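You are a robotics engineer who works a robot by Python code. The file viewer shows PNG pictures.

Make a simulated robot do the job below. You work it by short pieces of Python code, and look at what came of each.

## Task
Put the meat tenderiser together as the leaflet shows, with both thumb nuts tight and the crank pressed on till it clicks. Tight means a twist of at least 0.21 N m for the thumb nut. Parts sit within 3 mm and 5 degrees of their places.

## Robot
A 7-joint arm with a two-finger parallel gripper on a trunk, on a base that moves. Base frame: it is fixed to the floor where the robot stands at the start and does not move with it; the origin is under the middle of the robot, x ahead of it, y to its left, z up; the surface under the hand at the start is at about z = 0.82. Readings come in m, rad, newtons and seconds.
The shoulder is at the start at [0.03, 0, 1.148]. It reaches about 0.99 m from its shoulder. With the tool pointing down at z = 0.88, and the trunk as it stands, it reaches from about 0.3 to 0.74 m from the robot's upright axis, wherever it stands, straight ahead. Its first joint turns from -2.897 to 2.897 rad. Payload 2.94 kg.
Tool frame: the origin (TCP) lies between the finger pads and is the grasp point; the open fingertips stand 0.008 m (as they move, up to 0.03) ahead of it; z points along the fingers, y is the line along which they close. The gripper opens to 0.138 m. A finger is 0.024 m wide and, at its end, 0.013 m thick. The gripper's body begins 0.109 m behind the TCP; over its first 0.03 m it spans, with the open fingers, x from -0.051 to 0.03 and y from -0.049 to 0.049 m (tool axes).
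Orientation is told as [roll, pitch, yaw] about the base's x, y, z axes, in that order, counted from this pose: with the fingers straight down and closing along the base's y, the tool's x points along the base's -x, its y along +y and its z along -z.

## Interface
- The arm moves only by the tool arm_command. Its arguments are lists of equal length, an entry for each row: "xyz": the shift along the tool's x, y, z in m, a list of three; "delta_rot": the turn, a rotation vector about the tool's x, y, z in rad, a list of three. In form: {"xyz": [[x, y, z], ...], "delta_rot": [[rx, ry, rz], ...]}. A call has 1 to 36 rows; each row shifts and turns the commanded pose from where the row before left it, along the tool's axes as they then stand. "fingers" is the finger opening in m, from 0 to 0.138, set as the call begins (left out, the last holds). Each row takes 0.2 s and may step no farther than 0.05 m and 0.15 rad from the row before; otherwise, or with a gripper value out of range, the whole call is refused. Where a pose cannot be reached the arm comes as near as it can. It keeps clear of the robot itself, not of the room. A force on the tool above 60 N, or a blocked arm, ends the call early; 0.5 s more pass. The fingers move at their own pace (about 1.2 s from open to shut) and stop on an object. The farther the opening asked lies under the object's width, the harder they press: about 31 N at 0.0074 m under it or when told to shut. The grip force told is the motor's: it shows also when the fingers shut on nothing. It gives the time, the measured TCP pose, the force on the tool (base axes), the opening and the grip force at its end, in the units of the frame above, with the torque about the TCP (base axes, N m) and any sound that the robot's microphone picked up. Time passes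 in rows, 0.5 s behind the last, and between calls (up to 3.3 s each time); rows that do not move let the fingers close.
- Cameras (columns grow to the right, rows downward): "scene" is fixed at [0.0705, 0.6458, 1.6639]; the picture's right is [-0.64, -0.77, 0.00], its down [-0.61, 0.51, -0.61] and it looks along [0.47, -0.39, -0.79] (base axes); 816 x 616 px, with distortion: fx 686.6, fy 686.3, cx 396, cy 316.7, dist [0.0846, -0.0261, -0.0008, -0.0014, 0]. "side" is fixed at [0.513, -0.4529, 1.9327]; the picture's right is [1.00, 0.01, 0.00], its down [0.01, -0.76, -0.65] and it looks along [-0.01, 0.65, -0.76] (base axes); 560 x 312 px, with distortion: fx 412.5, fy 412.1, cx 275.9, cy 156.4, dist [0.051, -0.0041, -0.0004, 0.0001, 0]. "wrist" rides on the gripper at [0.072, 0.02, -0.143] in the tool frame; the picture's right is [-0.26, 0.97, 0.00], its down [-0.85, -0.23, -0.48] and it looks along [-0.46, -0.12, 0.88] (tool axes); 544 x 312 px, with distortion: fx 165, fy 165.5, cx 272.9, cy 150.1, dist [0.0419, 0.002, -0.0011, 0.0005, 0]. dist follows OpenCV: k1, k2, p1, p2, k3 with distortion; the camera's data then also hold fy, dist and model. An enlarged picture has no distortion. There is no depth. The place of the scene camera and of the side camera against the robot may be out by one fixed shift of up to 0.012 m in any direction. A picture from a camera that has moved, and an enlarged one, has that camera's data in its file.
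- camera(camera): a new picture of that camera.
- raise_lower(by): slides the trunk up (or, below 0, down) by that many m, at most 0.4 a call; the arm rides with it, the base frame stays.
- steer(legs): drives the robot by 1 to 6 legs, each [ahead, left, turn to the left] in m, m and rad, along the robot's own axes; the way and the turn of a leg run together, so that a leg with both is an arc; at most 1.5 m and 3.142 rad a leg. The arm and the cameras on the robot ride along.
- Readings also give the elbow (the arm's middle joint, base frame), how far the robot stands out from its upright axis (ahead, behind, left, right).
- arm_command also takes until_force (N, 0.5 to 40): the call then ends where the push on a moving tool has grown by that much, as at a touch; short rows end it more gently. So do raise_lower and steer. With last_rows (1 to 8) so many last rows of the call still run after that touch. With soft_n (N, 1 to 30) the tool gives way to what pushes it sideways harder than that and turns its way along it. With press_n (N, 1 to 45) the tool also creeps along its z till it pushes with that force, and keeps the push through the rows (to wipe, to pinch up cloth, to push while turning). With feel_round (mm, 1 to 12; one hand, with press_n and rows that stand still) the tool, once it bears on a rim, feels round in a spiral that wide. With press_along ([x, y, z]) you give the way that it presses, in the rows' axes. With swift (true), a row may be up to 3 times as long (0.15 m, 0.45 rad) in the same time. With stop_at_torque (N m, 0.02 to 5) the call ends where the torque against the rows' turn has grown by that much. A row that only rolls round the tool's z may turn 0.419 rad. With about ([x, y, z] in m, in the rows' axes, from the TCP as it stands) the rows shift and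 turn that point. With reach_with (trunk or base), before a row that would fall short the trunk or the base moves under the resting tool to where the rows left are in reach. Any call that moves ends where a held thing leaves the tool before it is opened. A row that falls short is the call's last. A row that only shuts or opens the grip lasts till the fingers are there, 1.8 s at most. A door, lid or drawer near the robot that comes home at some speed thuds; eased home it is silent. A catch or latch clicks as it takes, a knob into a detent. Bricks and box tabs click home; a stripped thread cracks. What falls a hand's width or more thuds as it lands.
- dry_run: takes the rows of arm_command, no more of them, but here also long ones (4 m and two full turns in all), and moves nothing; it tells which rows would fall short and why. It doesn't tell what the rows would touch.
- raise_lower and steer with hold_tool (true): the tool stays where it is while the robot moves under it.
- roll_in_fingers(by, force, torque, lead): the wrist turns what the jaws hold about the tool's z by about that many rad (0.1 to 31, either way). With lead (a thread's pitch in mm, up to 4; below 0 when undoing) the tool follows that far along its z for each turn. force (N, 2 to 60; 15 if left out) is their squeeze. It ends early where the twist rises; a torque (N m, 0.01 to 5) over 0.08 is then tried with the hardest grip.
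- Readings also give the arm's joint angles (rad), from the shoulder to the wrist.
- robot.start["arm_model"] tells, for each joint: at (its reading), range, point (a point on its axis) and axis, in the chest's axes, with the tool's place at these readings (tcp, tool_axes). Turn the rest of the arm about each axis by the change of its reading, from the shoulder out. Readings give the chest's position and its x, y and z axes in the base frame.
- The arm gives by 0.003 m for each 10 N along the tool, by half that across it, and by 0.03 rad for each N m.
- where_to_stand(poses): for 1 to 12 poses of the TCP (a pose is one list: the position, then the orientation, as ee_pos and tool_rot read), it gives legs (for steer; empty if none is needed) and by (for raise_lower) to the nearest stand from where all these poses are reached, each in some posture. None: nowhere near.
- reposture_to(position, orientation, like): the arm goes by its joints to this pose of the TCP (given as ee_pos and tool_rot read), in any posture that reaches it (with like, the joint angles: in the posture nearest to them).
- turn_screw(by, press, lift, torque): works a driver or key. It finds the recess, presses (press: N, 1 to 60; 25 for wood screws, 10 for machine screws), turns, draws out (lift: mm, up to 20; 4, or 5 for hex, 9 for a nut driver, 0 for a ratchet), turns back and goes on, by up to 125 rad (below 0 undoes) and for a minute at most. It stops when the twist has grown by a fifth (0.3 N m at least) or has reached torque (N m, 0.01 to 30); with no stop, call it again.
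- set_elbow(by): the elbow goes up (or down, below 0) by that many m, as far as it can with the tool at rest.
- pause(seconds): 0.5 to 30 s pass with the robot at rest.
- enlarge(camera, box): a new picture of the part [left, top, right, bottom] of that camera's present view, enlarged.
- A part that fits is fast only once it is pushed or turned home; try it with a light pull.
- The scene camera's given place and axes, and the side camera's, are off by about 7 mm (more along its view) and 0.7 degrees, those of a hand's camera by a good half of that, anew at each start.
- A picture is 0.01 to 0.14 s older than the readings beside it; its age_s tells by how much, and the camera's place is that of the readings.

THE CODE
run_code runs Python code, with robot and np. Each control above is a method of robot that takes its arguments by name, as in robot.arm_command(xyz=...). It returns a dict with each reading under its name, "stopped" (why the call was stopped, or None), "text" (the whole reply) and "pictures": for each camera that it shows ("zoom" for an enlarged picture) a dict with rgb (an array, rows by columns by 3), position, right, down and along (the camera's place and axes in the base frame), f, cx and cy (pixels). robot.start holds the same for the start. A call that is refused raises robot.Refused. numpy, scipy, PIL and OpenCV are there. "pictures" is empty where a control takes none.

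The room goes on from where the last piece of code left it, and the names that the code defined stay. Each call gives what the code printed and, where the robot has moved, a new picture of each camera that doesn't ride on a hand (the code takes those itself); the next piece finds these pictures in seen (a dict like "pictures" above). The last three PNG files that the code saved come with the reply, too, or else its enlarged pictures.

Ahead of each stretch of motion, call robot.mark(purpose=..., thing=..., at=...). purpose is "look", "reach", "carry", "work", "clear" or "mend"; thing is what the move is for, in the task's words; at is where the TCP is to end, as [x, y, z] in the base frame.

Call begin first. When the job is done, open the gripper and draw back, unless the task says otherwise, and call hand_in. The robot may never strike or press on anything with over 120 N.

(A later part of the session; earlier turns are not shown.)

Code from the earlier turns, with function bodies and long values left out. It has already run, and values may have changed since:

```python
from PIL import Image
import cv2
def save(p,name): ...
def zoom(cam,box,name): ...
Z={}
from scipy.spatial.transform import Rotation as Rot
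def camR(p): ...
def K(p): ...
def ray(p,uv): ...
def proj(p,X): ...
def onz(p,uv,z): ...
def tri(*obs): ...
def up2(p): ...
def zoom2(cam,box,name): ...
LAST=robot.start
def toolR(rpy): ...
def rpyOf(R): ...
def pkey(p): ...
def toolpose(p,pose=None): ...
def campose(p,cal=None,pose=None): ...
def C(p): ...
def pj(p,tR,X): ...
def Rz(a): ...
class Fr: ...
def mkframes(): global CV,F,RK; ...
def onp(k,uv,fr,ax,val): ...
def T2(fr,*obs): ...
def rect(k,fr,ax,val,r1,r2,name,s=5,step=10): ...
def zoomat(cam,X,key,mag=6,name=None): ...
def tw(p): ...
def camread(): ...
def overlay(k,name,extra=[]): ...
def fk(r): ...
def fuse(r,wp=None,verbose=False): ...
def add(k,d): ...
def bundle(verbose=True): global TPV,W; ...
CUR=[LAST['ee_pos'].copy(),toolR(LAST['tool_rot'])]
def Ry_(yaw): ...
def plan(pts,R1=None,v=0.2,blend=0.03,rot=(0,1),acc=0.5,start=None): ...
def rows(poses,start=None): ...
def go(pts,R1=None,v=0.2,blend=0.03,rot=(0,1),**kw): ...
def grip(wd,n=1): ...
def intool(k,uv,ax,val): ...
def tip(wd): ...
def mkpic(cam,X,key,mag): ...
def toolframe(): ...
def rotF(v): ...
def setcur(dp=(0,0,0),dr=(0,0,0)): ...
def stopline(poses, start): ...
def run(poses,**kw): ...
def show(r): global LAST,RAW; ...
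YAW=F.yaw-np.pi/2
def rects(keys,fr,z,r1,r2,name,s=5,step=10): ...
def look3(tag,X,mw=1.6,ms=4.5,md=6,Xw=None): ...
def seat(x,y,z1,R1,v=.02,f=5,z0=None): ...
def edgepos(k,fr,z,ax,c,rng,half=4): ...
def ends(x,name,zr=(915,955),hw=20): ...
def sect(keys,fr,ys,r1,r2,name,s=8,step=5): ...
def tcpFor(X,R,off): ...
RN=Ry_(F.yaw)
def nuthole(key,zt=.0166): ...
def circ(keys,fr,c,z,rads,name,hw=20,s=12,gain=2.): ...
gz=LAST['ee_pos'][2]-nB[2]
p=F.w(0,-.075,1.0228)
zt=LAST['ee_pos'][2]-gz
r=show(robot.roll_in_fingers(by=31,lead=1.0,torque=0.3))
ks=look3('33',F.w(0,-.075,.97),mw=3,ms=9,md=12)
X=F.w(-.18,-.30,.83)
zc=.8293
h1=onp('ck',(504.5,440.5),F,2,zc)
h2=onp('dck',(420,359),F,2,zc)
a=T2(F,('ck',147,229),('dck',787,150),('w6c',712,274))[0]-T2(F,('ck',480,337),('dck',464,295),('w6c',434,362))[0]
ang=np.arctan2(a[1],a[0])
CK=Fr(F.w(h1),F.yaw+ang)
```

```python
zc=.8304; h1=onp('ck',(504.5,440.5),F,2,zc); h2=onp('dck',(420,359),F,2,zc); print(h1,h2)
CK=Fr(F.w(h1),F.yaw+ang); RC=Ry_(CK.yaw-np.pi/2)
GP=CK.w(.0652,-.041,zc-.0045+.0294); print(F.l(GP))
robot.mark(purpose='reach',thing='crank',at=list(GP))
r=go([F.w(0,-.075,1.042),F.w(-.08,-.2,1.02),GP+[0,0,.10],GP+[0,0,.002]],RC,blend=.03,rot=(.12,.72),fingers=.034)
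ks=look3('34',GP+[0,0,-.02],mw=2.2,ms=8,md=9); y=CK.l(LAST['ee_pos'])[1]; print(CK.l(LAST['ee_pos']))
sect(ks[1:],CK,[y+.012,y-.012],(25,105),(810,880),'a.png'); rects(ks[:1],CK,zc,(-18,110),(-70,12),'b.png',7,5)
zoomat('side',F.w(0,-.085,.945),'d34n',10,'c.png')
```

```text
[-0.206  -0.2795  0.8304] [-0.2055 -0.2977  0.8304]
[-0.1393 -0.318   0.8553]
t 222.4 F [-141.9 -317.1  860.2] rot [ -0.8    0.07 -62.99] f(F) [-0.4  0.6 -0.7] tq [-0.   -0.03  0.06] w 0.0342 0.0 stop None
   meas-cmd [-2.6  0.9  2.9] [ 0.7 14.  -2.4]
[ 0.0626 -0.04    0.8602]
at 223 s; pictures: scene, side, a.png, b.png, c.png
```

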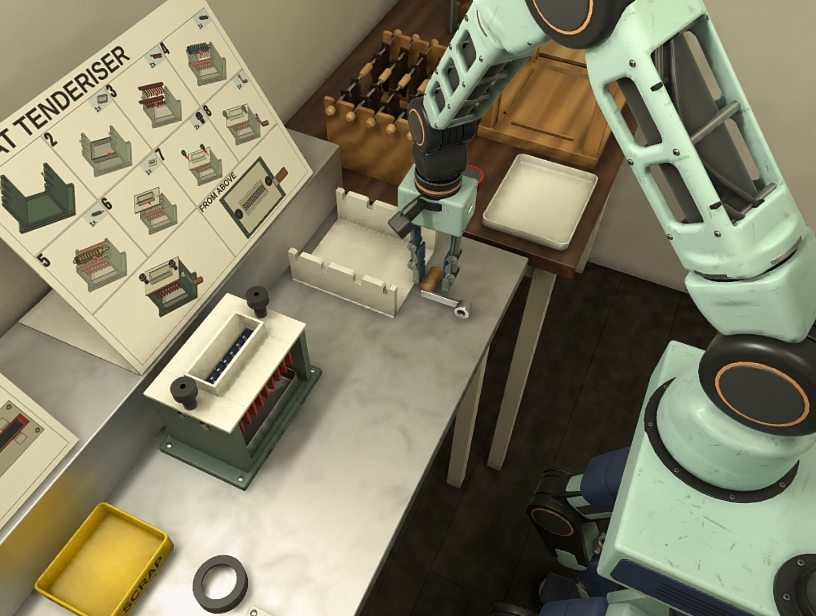

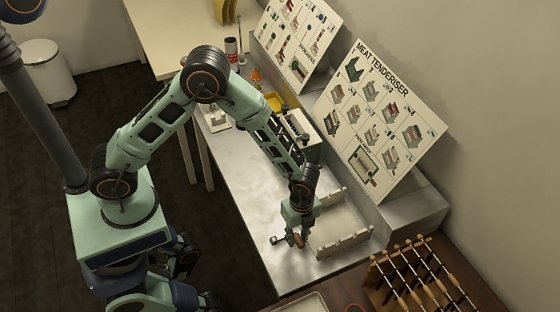

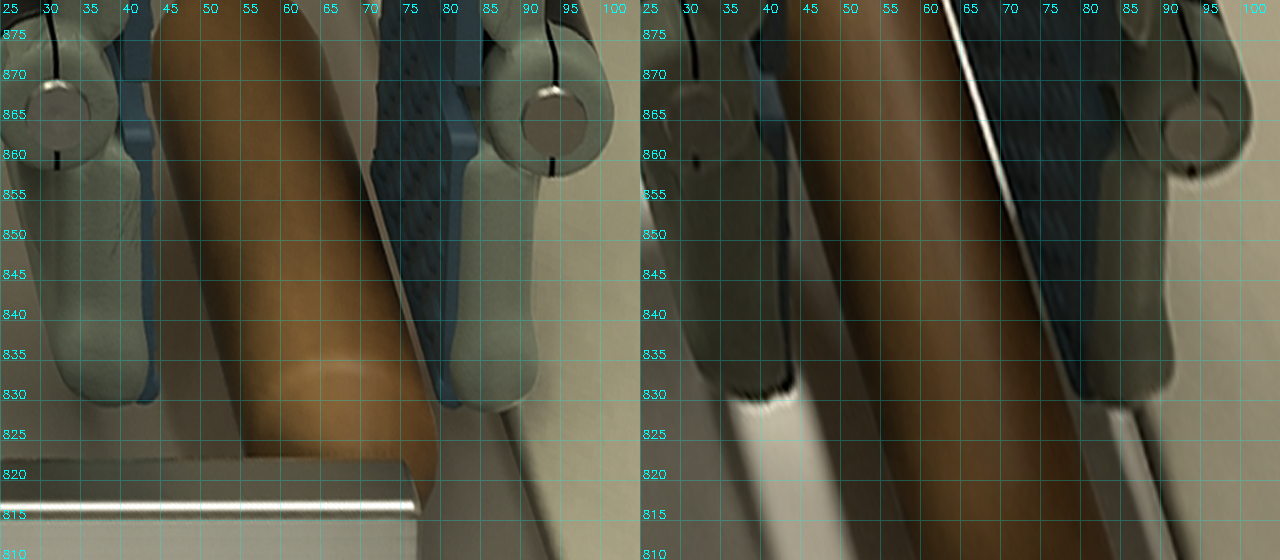

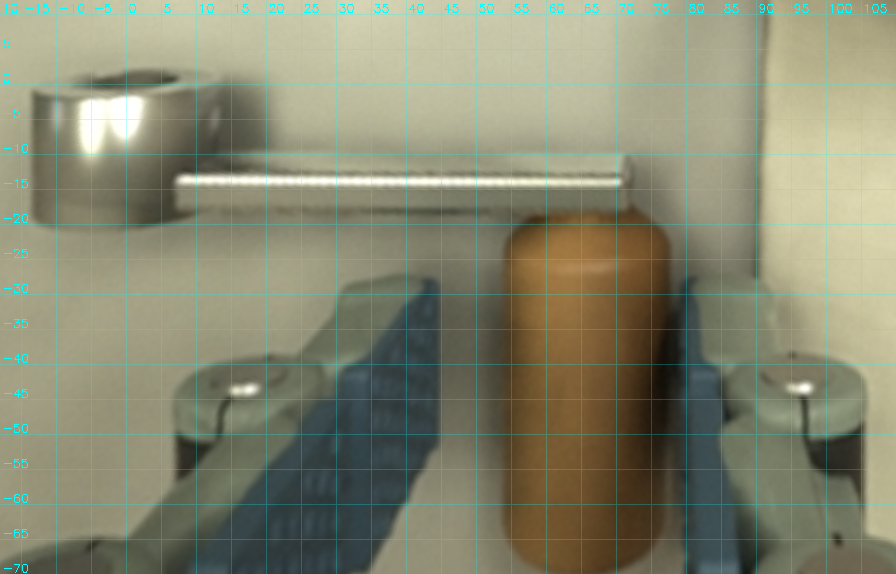

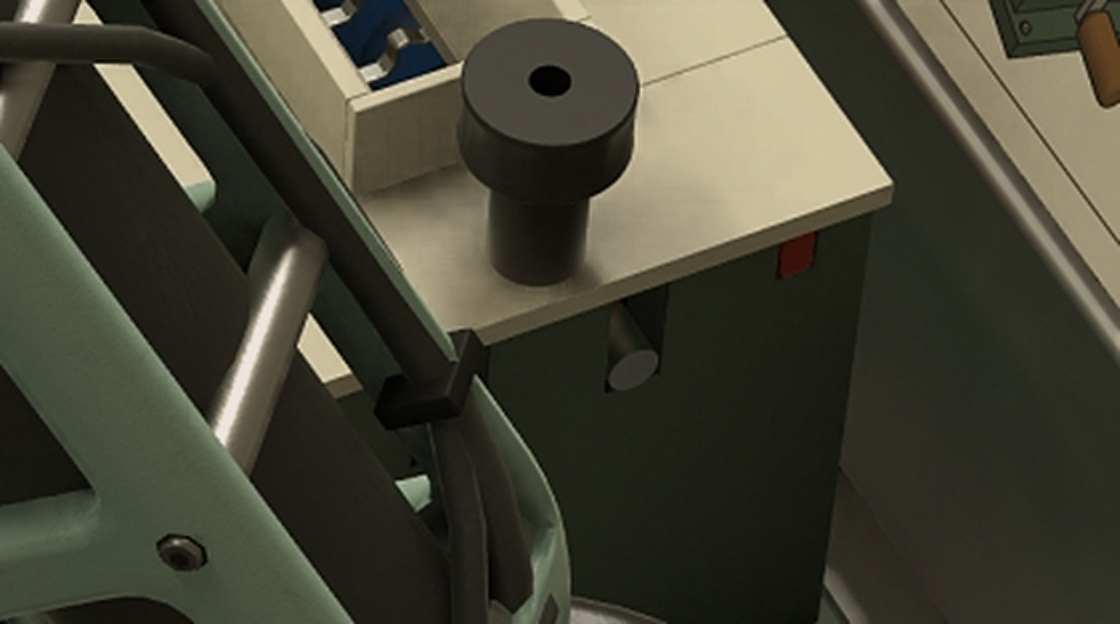

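```python
setcur((-3.,.9,2.2),(.7,13,-1.5))
r=run([(GP,RC)]*3,fingers=.012)
assert .02<r['grip_width']<.027
g=CK.l(LAST['ee_pos']); print(g)
zoomat('wrist',CK.w(.03,-.02,zc),'w35',2.2); rects(['w35'],CK,zc,(-18,110),(-70,12),'c.png',7,5)
HUB=RC.T@(CK.w(0,0,zc)-GP); print(HUB)
RK0=Ry_(YAW); SX,SZ=-.0164,.918
robot.mark(purpose='carry',thing='crank',at=list(tcpFor(F.w(SX,-.104,SZ),RK0,HUB)))
E=tcpFor(F.w(SX,-.104,SZ),RK0,HUB); e=F.l(E)
r=go([F.w(-.142,-.318,.96),F.w(0,-.215,.96),F.w(e[0],e[1]-.035,e[2]),E],RK0,v=.16,blend=.035,rot=(.15,.8))
ks=look3('36',F.w(.005,-.11,.918),mw=2.5,ms=8,md=9,Xw=F.w(0,-.11,.918))
rects(ks,F,SZ,(-35,65),(-160,-78),'a.png',5,5); save(Z['d36'],'b.png'); print(F.l(tw(HUB)))
```

```text
t 223.2 F [-139.3 -319.   857.7] rot [ -0.2   -0.25 -62.65] f(F) [-1.5  1.3  2.8] tq [ 0.03  0.05 -0.03] w 0.024 30.9 stop None
    {'mean force': [-1.12, 0.67, 3.35]}
   meas-cmd [ 0.  -1.   2.4] [-4.5  3.2  3.5]
[ 0.0652 -0.042   0.8577]
[ 0.041  -0.0652  0.0249]
t 226.3 F [  50.  -144.6  942.3] rot [  0.06  -0.14 -65.04] f(F) [ 0.4  0.1 -1.2] tq [ 0.02 -0.02 -0.01] w 0.024 30.6 stop None
   meas-cmd [ 1.2  0.4 -0.6] [-2.4 -1.  -0.5]
[-0.0152 -0.1036  0.9173]
at 226 s; pictures: scene, side, c.png, a.png, b.png
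```

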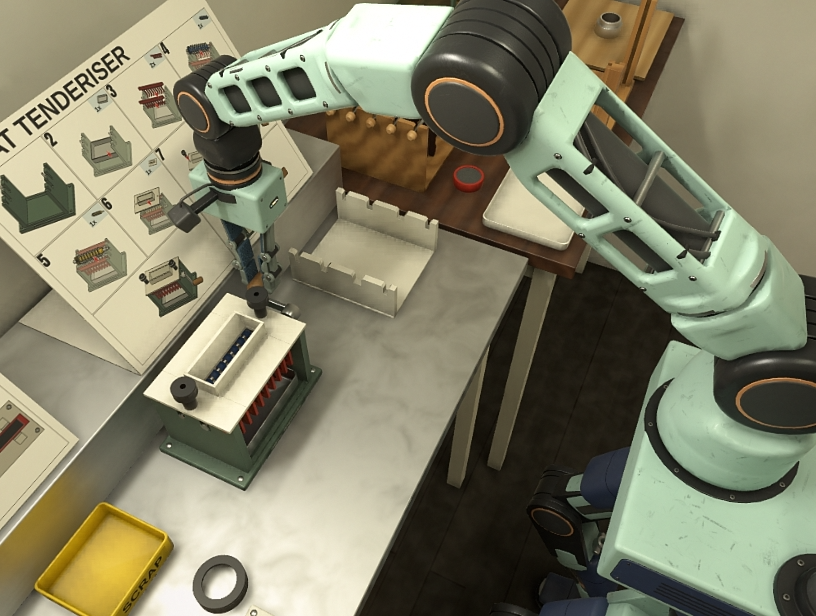

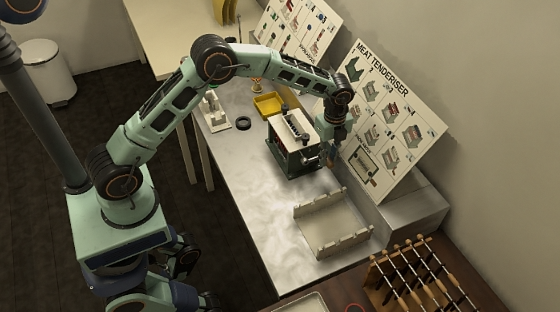

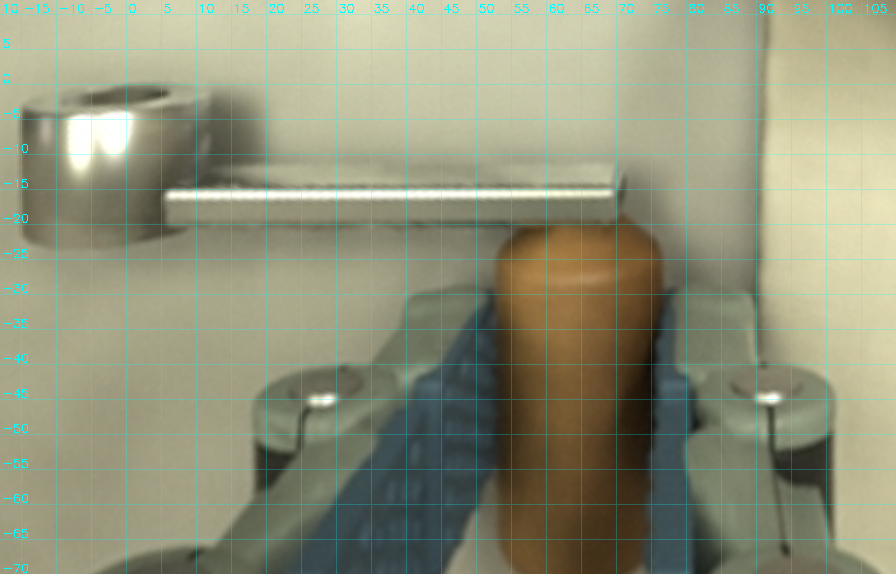

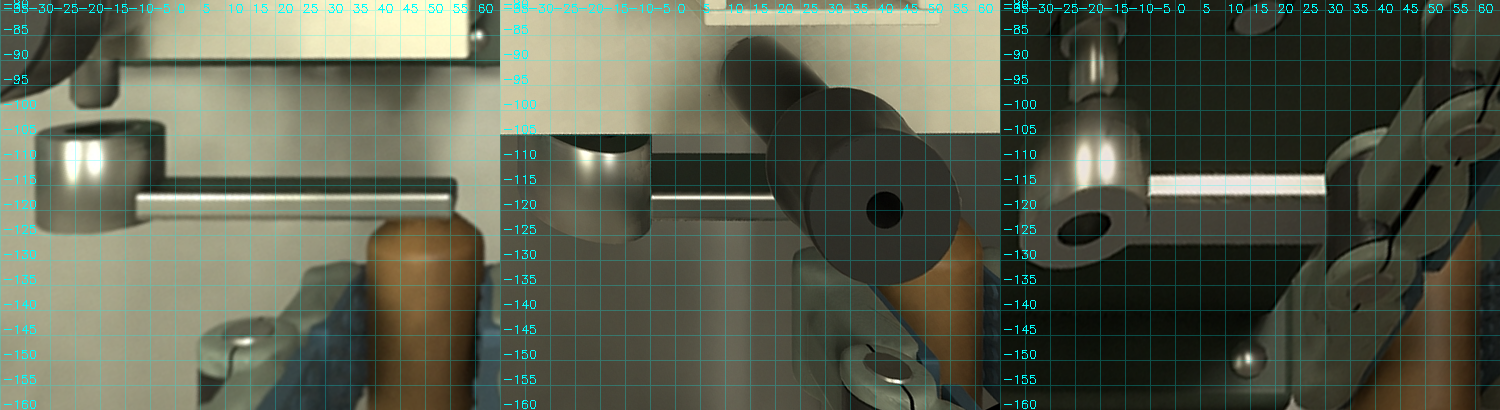

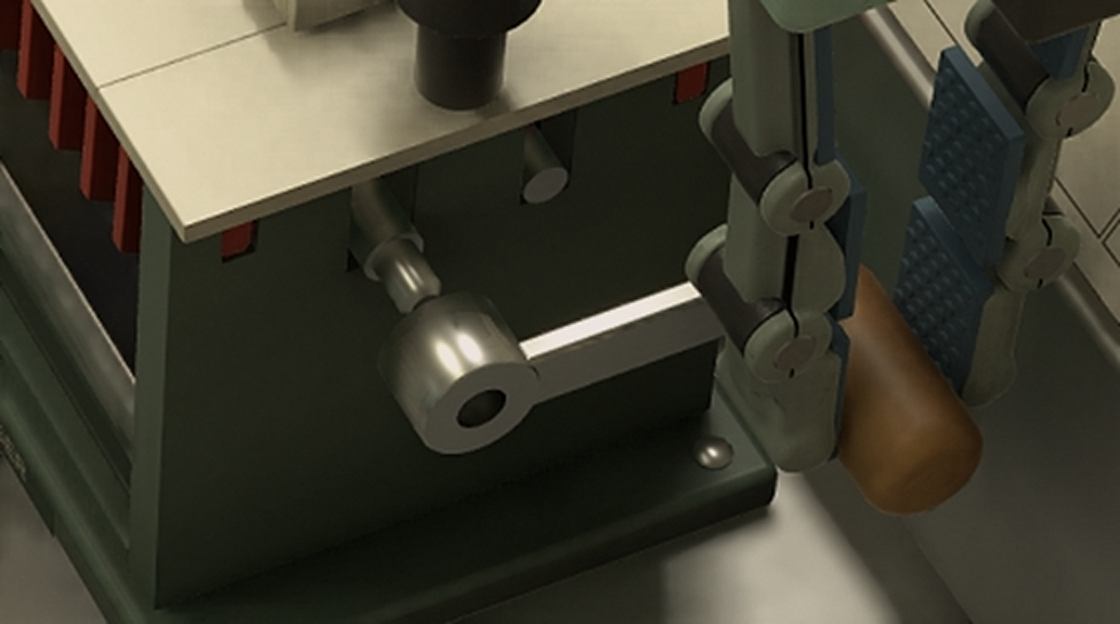

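```python
def hubshots(tag,X=None):
    X=tw(HUB)-F.R[:,1]*.005 if X is None else X
    zoomat('wrist',X+F.R[:,0]*.015,'w'+tag,5); zoomat('scene',X,'s'+tag,14); zoomat('side',X,'d'+tag,14); return ['w'+tag,'s'+tag,'d'+tag]
def drawcrank(ks,c,name,yaw=0,pitch=0,spin=0):
    # c: hub inner face centre in F (m)
    Rm=Rot.from_euler('yxz',[spin,pitch,yaw]).as_matrix(); th=np.linspace(0,2*np.pi,60); L=[]
    for y,ra,x in [(0,.012,0),(-.018,.012,0),(-.018,.0049,0),(-.023,.012,.065),(-.062,.012,.065)]: L.append(np.stack([x+ra*np.cos(th),th*0+y,ra*np.sin(th)],1))
    L.append(np.array([[.010,-.0125,.0065],[.0715,-.0125,.0065],[.0715,-.0175,.0065],[.010,-.0175,.0065],[.010,-.0125,.0065]]))
    ims=[]
    for k in ks:
        im=(255*(Z[k]['rgb']/255.)**.7).astype(np.uint8).copy()
        for l in L: cv2.polylines(im,[np.round(proj(C(k),F.w(np.array(c)+l@Rm.T))*8).astype(np.int32)],False,(255,0,255),1,cv2.LINE_AA,3)
        for y,ra in [(-.0988,.003),(-.0858,.006)]: cv2.polylines(im,[np.round(proj(C(k),F.w(np.stack([SX+ra*np.cos(th),th*0+y,SZ+ra*np.sin(th)],1)))*8).astype(np.int32)],False,(0,255,0),1,cv2.LINE_AA,3)
        h,wd=im.shape[:2]; ims.append(im[h//2-280:h//2+280,wd//2-280:wd//2+280])
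    Image.fromarray(np.hstack(ims)).save(name)
ks=hubshots('37'); drawcrank(ks,(-.0168,-.1033,.9147),'a.png',spin=-.02)
print(intool('w35',proj(C('w35'),CK.w(.0057,-.0158,zc))[0],2,.020),intool('w36',proj(C('w36'),F.w(-.0075,-.1175,SZ))[0],2,.020))
```

```text
[ 0.0283 -0.0559  0.02  ] [ 0.0282 -0.0556  0.02  ]
at 227 s; pictures: a.png
```

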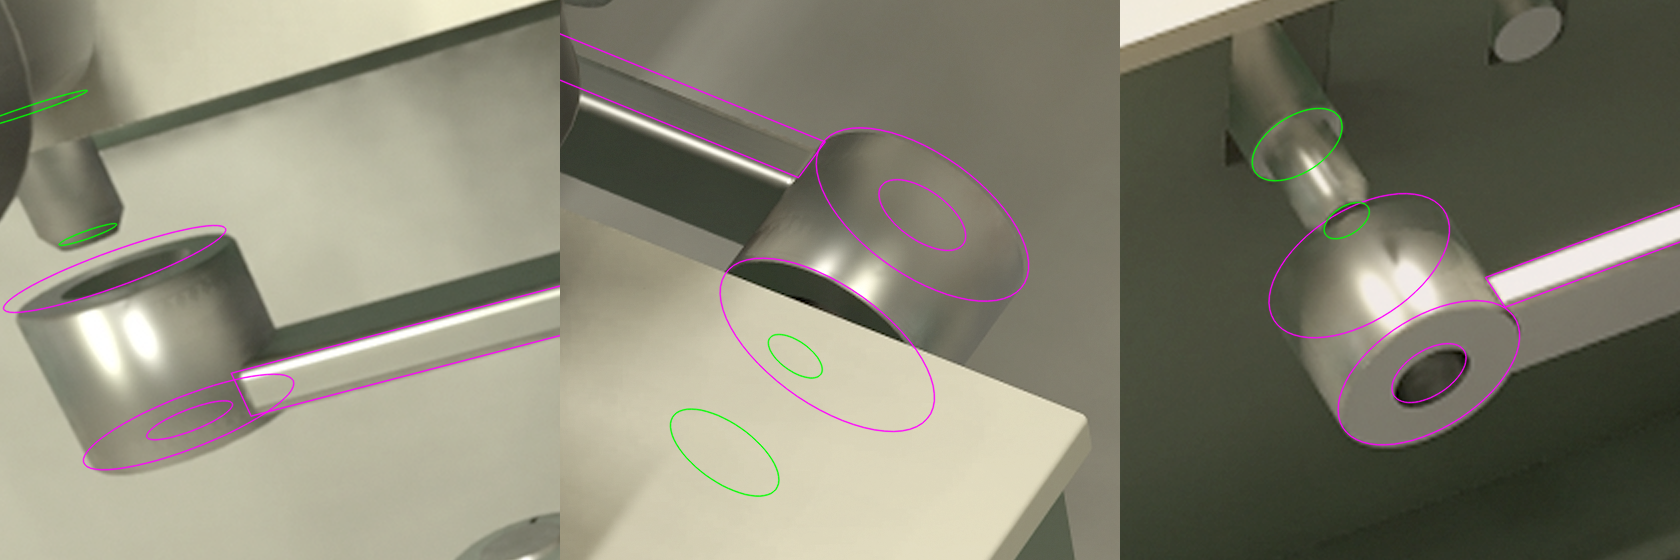

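```python
HUB=CUR[1].T@(F.w(-.0166,-.1034,.9147)-CUR[0]); print(HUB)
def hubpose(y,yaw=0,dx=0,dz=0):
    R=rotF([0,0,yaw])@RK0; return (tcpFor(F.w(SX+dx,y,SZ+dz),R,HUB),R)
robot.mark(purpose='work',thing='crank',at=list(hubpose(-.0858)[0]))
ps=[hubpose(y) for y in (-.1028,-.1012,-.0985,-.0955,-.0925,-.0895,-.087,-.085)]
r=show(robot.arm_command(**rows(ps),until_force=6))
yh=F.l(tw(HUB))[1]; CUR[:]=hubpose(yh) if r['stopped'] else ps[-1]
print(F.l(tw(HUB)))
ks=hubshots('38'); drawcrank(ks,(SX,yh,SZ),'a.png')
```

```text
[ 0.0416 -0.0654  0.0282]
t 228.5 F [  50.5 -127.7  945.9] rot [  0.09  -0.31 -64.94] f(F) [-0.4 -0.7 -1.5] tq [-0.1  -0.02  0.03] w 0.024 30.7 stop None
[-0.0149 -0.0863  0.9173]
at 229 s; pictures: scene, side, a.png
```

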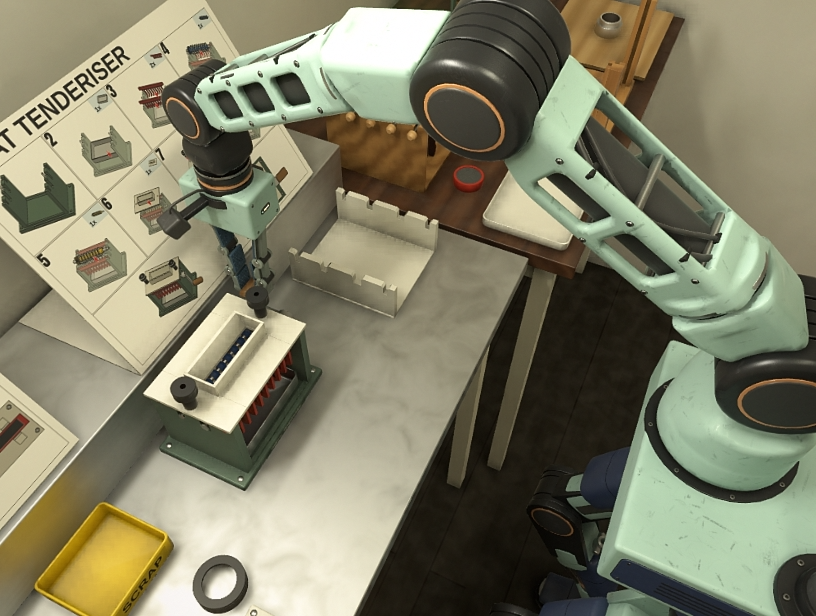

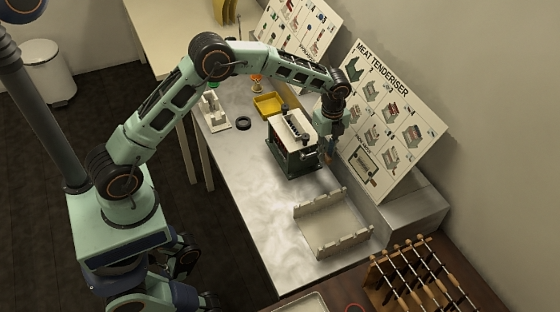

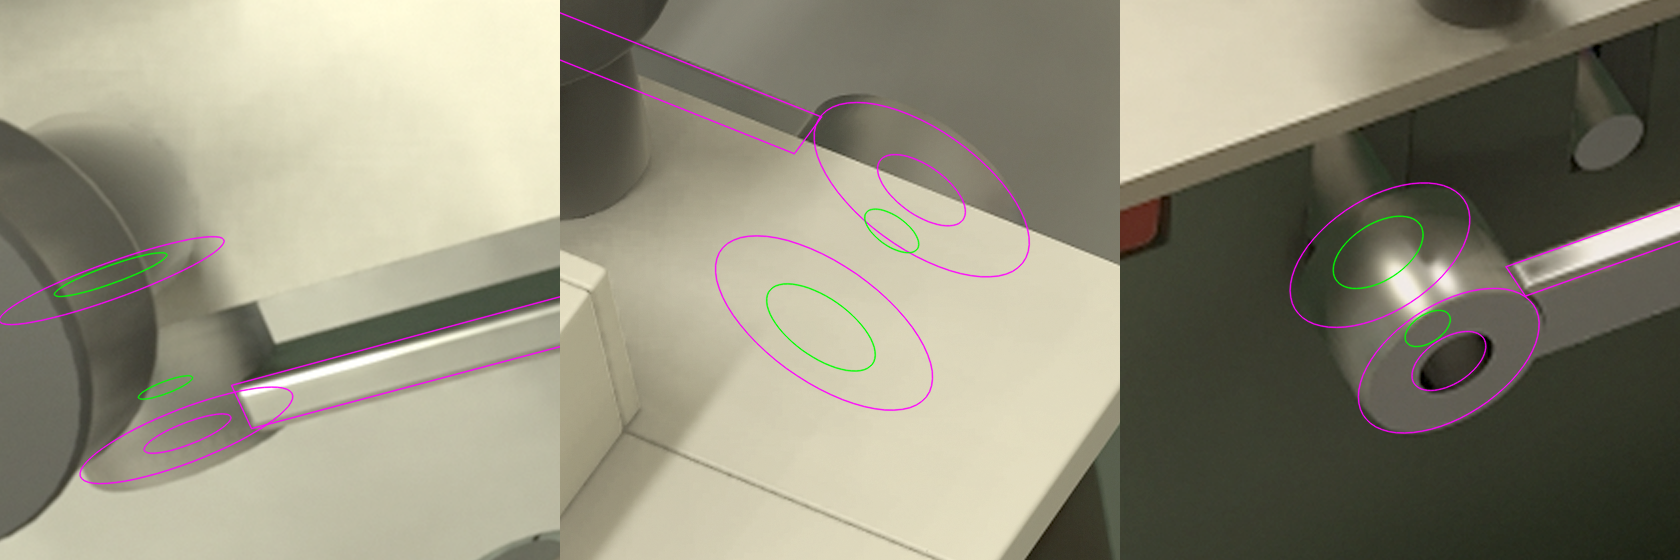

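```python
P0=CUR[0].copy()
def pushpose(dy,yaw): return (P0+F.R@np.array([-.0005,dy,0]),rotF([0,0,yaw])@RK0)
ps=[pushpose(.001,0),pushpose(.002,-.005),pushpose(.0028,-.014),pushpose(.0035,-.024),pushpose(.004,-.032),pushpose(.004,-.032),pushpose(.004,-.032)]
r=run(ps); print(r['text'][-300:]); print(F.l(tw(HUB)))
ks=hubshots('39'); drawcrank(ks,(SX,-.0855,SZ),'a.png')
```

```text
t 230.4 F [  49.9 -125.5  945.6] rot [ -0.07  -0.44 -65.75] f(F) [-2.3 -3.9 -2.5] tq [-0.2  -0.06  0.55] w 0.024 30.7 stop None
    {'mean force': [0.72, -4.47, -2.48], 'heard': 'snap'}
   meas-cmd [ 1.4 -2.9 -0.6] [-7.7  1.4 19.2]
ol's z of: [1.92, -5.061]
trunk travel left (down, up): [-0.369, 0.085]
robot x, y, heading: [0.1067, 0.1411, 0.445]
stands out: [0.676, 0.283, 0.289, 0.283]
chest position: [0.1057, 0.1445, 1.149]
chest axes: [[0.9028, 0.4301, -0.0001], [-0.4301, 0.9028, 0.0004], [0.0002, -0.0003, 1.0]]
heard: snap
[-0.015  -0.0833  0.9171]
at 230 s; pictures: scene, side, a.png
```

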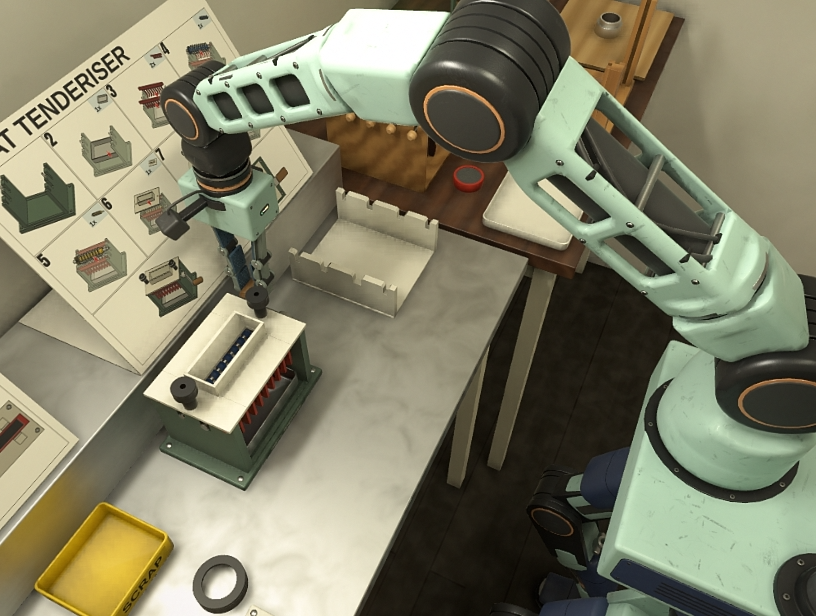

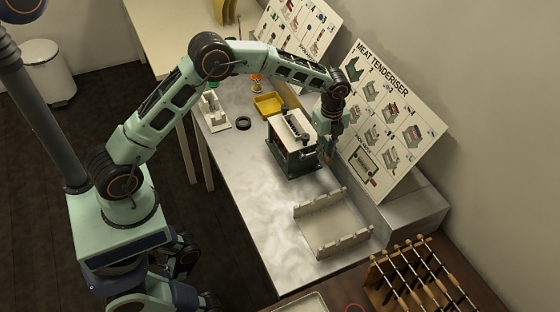

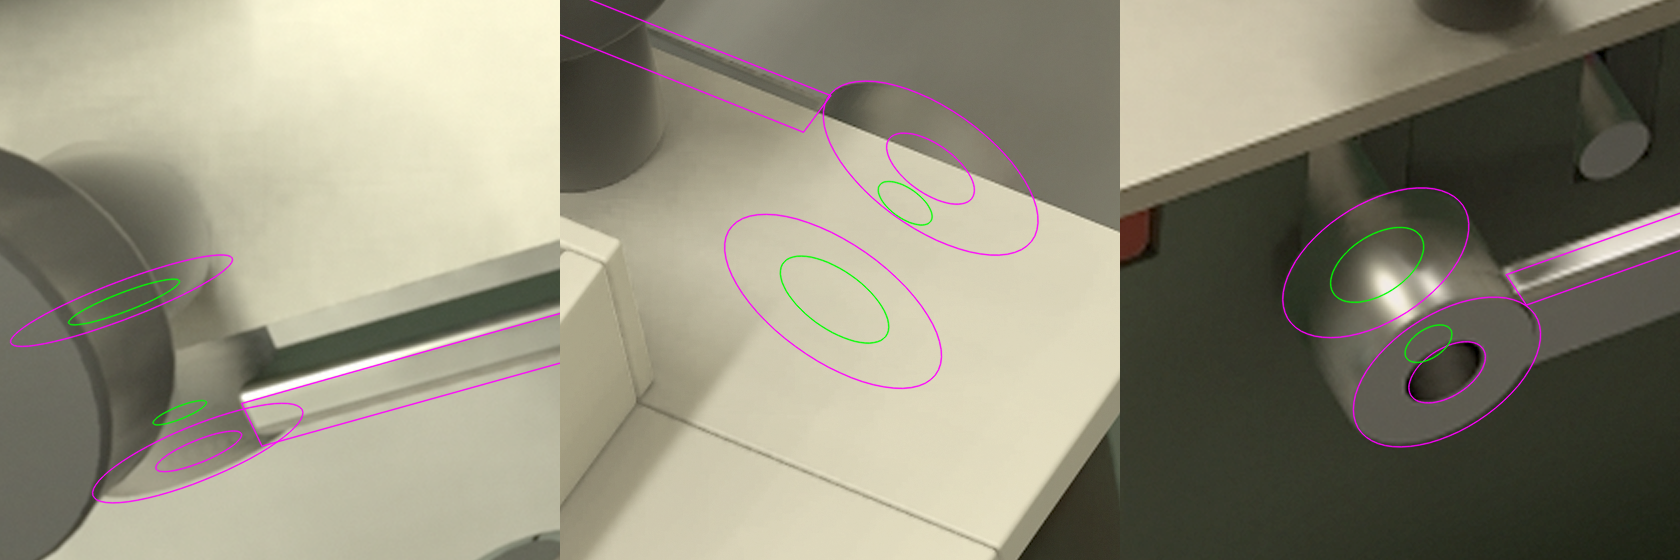

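```python
robot.mark(purpose='work',thing='crank',at=list(pushpose(-.003,0)[0]))
r=run([pushpose(.0015,-.01),pushpose(-.001,0),pushpose(-.003,0),pushpose(-.003,0),pushpose(-.003,0)]); print(F.l(tw(HUB)))
ks=hubshots('40'); drawcrank(ks,(SX,-.0855,SZ),'a.png')
```

```text
t 231.5 F [  49.5 -128.1  946.2] rot [ -0.07  -0.1  -65.23] f(F) [-0.1  3.1 -0.1] tq [ 0.03 -0.04 -0.15] w 0.024 30.9 stop None
    {'mean force': [-0.94, 2.69, -0.26]}
   meas-cmd [1.  1.5 0. ] [-1.8  1.3 -3.8]
[-0.0158 -0.0863  0.918 ]
at 232 s; pictures: scene, side, a.png
```

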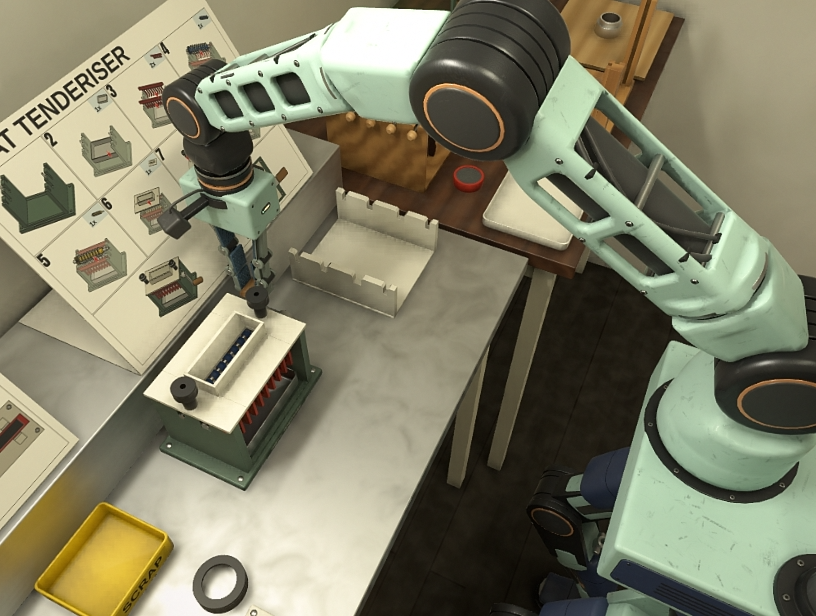

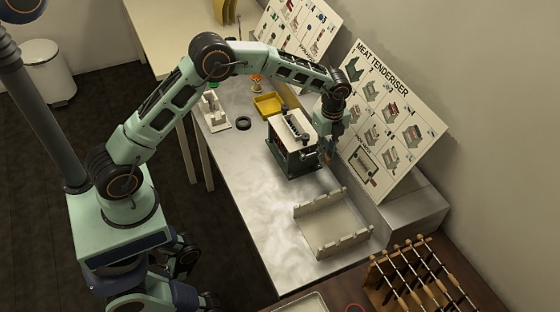

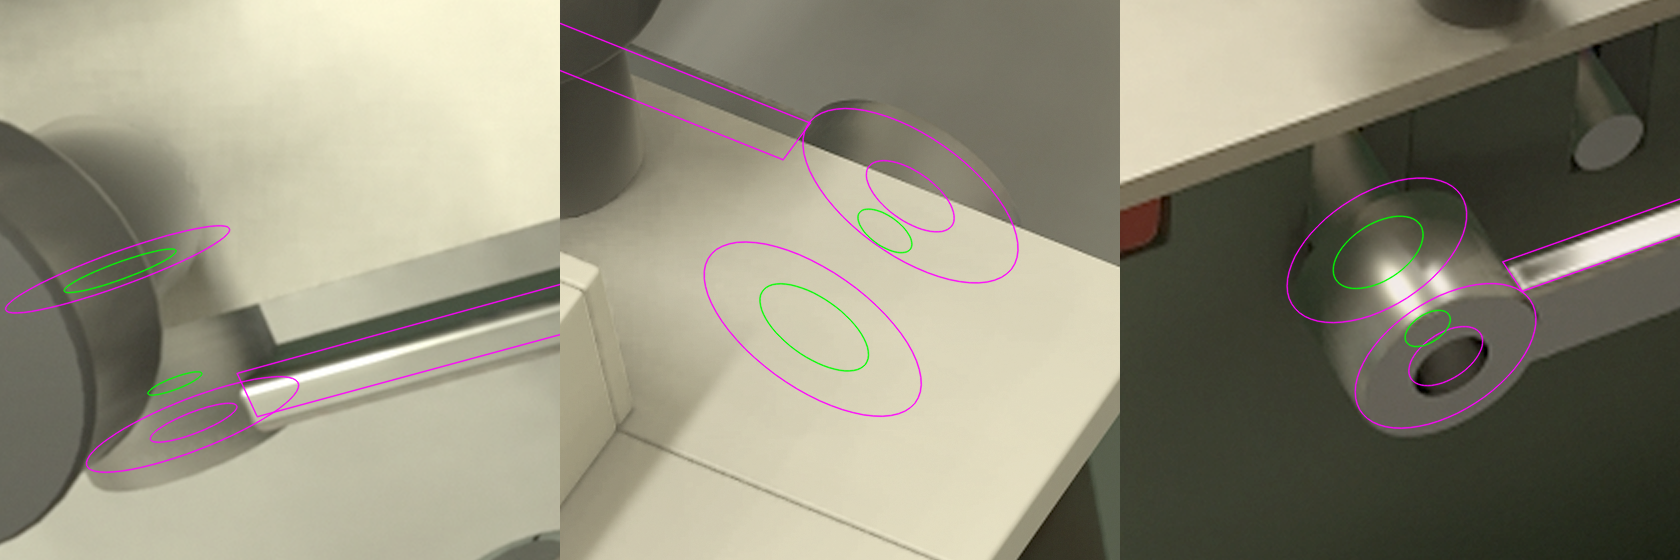

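```python
c0=F.l(pushpose(-.0003,0)[0]); print(c0)
def arc(a): return (F.w(c0[0]+.0652*(np.cos(a)-1)-.0003*np.sin(a),c0[1],c0[2]-.0652*np.sin(a)-.005*min(1,a/.8)),RK0)
ps=[arc(0)]*2+[arc(a) for a in np.linspace(0,np.pi/2,21)[1:]]
robot.mark(purpose='work',thing='crank',at=list(ps[-1][0]))
r=show(robot.arm_command(**rows(ps),fingers=.023,until_force=12))
CUR[:]=ps[-1] if not r['stopped'] else [LAST['ee_pos'].copy(),RK0]
zoomat('side',F.w(-.0,-.11,.89),'d41',7,'a.png'); zoomat('wrist',tw([0.02,0,.02]),'w41',2,'b.png'); rect('d41',F,1,-.104,(-60,60),(830,945),'c.png',7,5);
```

```text
[ 0.0485 -0.1269  0.9462]
t 236.6 F [ -16.2 -127.   875.7] rot [  0.06  -0.04 -64.94] f(F) [ 1.4 -0.5  0.7] tq [0.01 0.02 0.02] w 0.0225 0.0 stop None
at 237 s; pictures: scene, side, a.png, b.png, c.png
```

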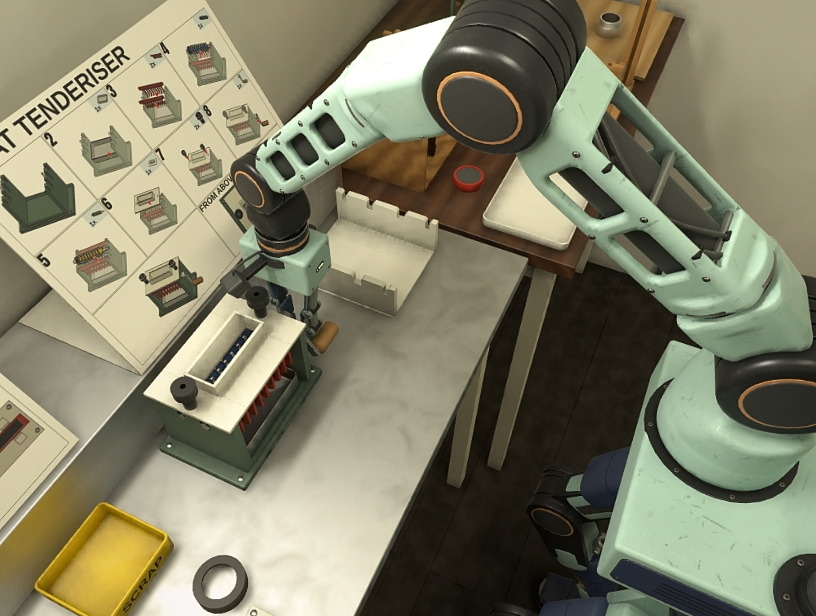

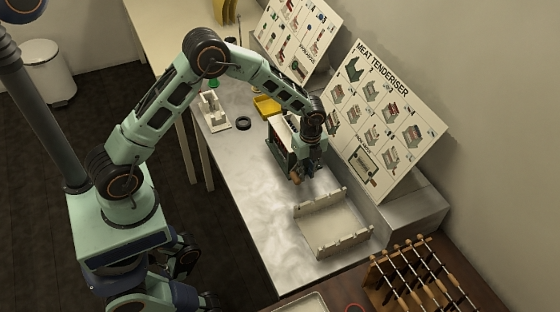

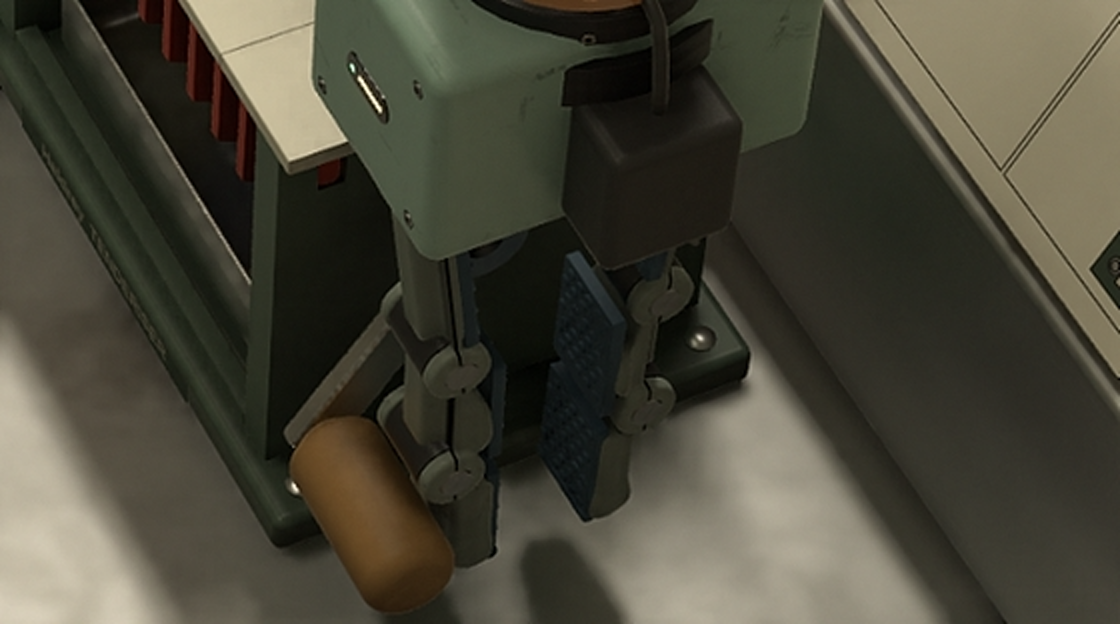

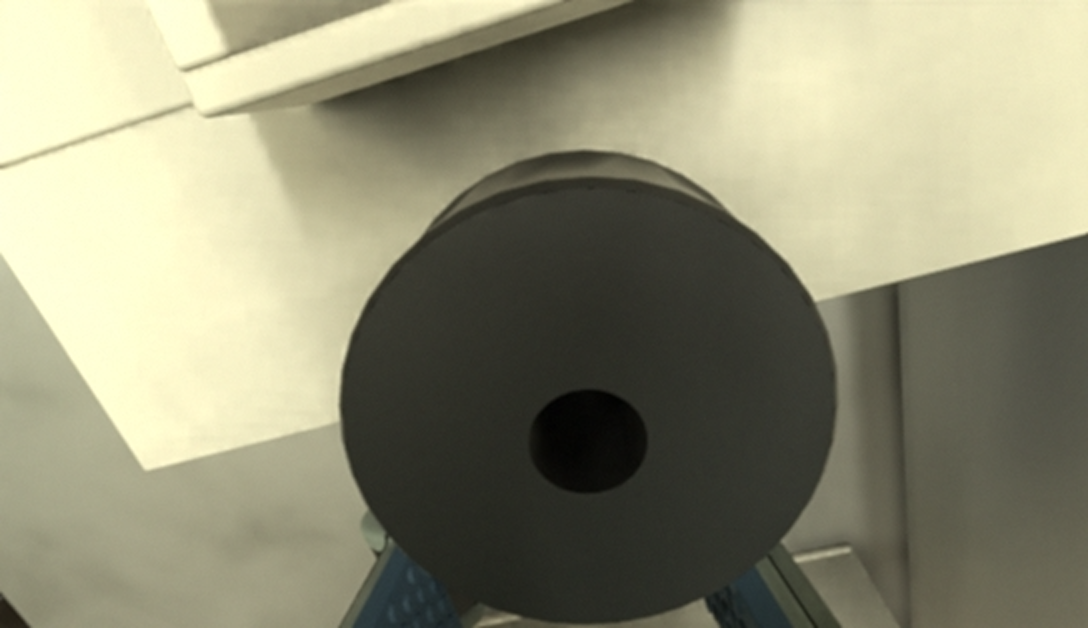

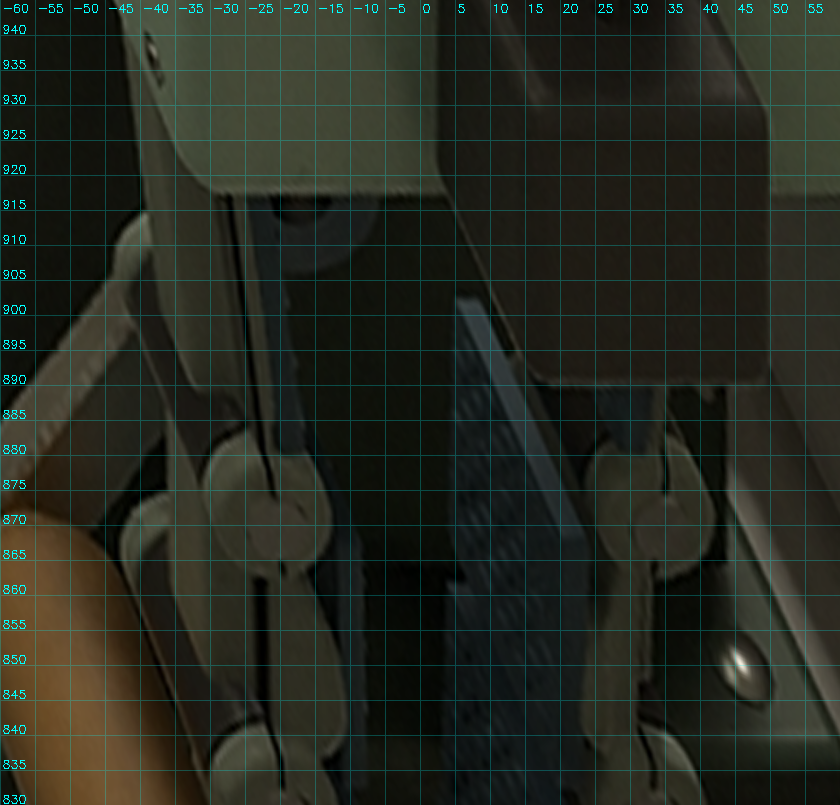

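```python
robot.mark(purpose='mend',thing='crank',at=list(F.w(.026,-.131,.876)))
r=go([F.w(.026,-.131,.876)],v=.035)
robot.mark(purpose='clear',thing='crank',at=list(F.w(-.10,-.24,1.08)))
r=go([F.w(.026,-.17,.95),F.w(.0,-.21,1.04),F.w(-.10,-.24,1.08)],v=.17,blend=.04)
print(r['text'][-200:])
zoomat('side',F.w(0,-.04,.90),'d42',5,'a.png'); zoomat('scene',F.w(0,-.02,.91),'s42',2.8,'b.png')
zoomat('side',F.w(-.0,-.11,.89),'d43',8); rect('d43',F,1,-.104,(-60,60),(830,945),'c.png',7,5);
```

```text
t 238.3 F [  28.1 -132.4  875.6] rot [ -0.14  -0.07 -64.99] f(F) [ 0.3  0.4 -0.1] tq [0.02 0.   0.01] w 0.0225 0.1 stop None
   meas-cmd [ 2.1 -1.4 -0.4] [-1.1  2.4  0.5]
t 241.0 F [ -97.6 -240.6 1080. ] rot [  0.01  -0.02 -64.95] f(F) [ 0.6  0.2 -0.3] tq [-0.01 -0.03  0.  ] w 0.0225 0.0 stop None
   meas-cmd [ 2.4 -0.6  0. ] [-0.4 -0.3  1.2]
heading: [0.1067, 0.1412, 0.445]
stands out: [0.527, 0.283, 0.289, 0.283]
chest position: [0.1056, 0.1448, 1.149]
chest axes: [[0.9028, 0.4302, -0.0001], [-0.4302, 0.9028, 0.0], [0.0001, 0.0001, 1.0]]
at 242 s; pictures: scene, side, a.png, b.png, c.png
```

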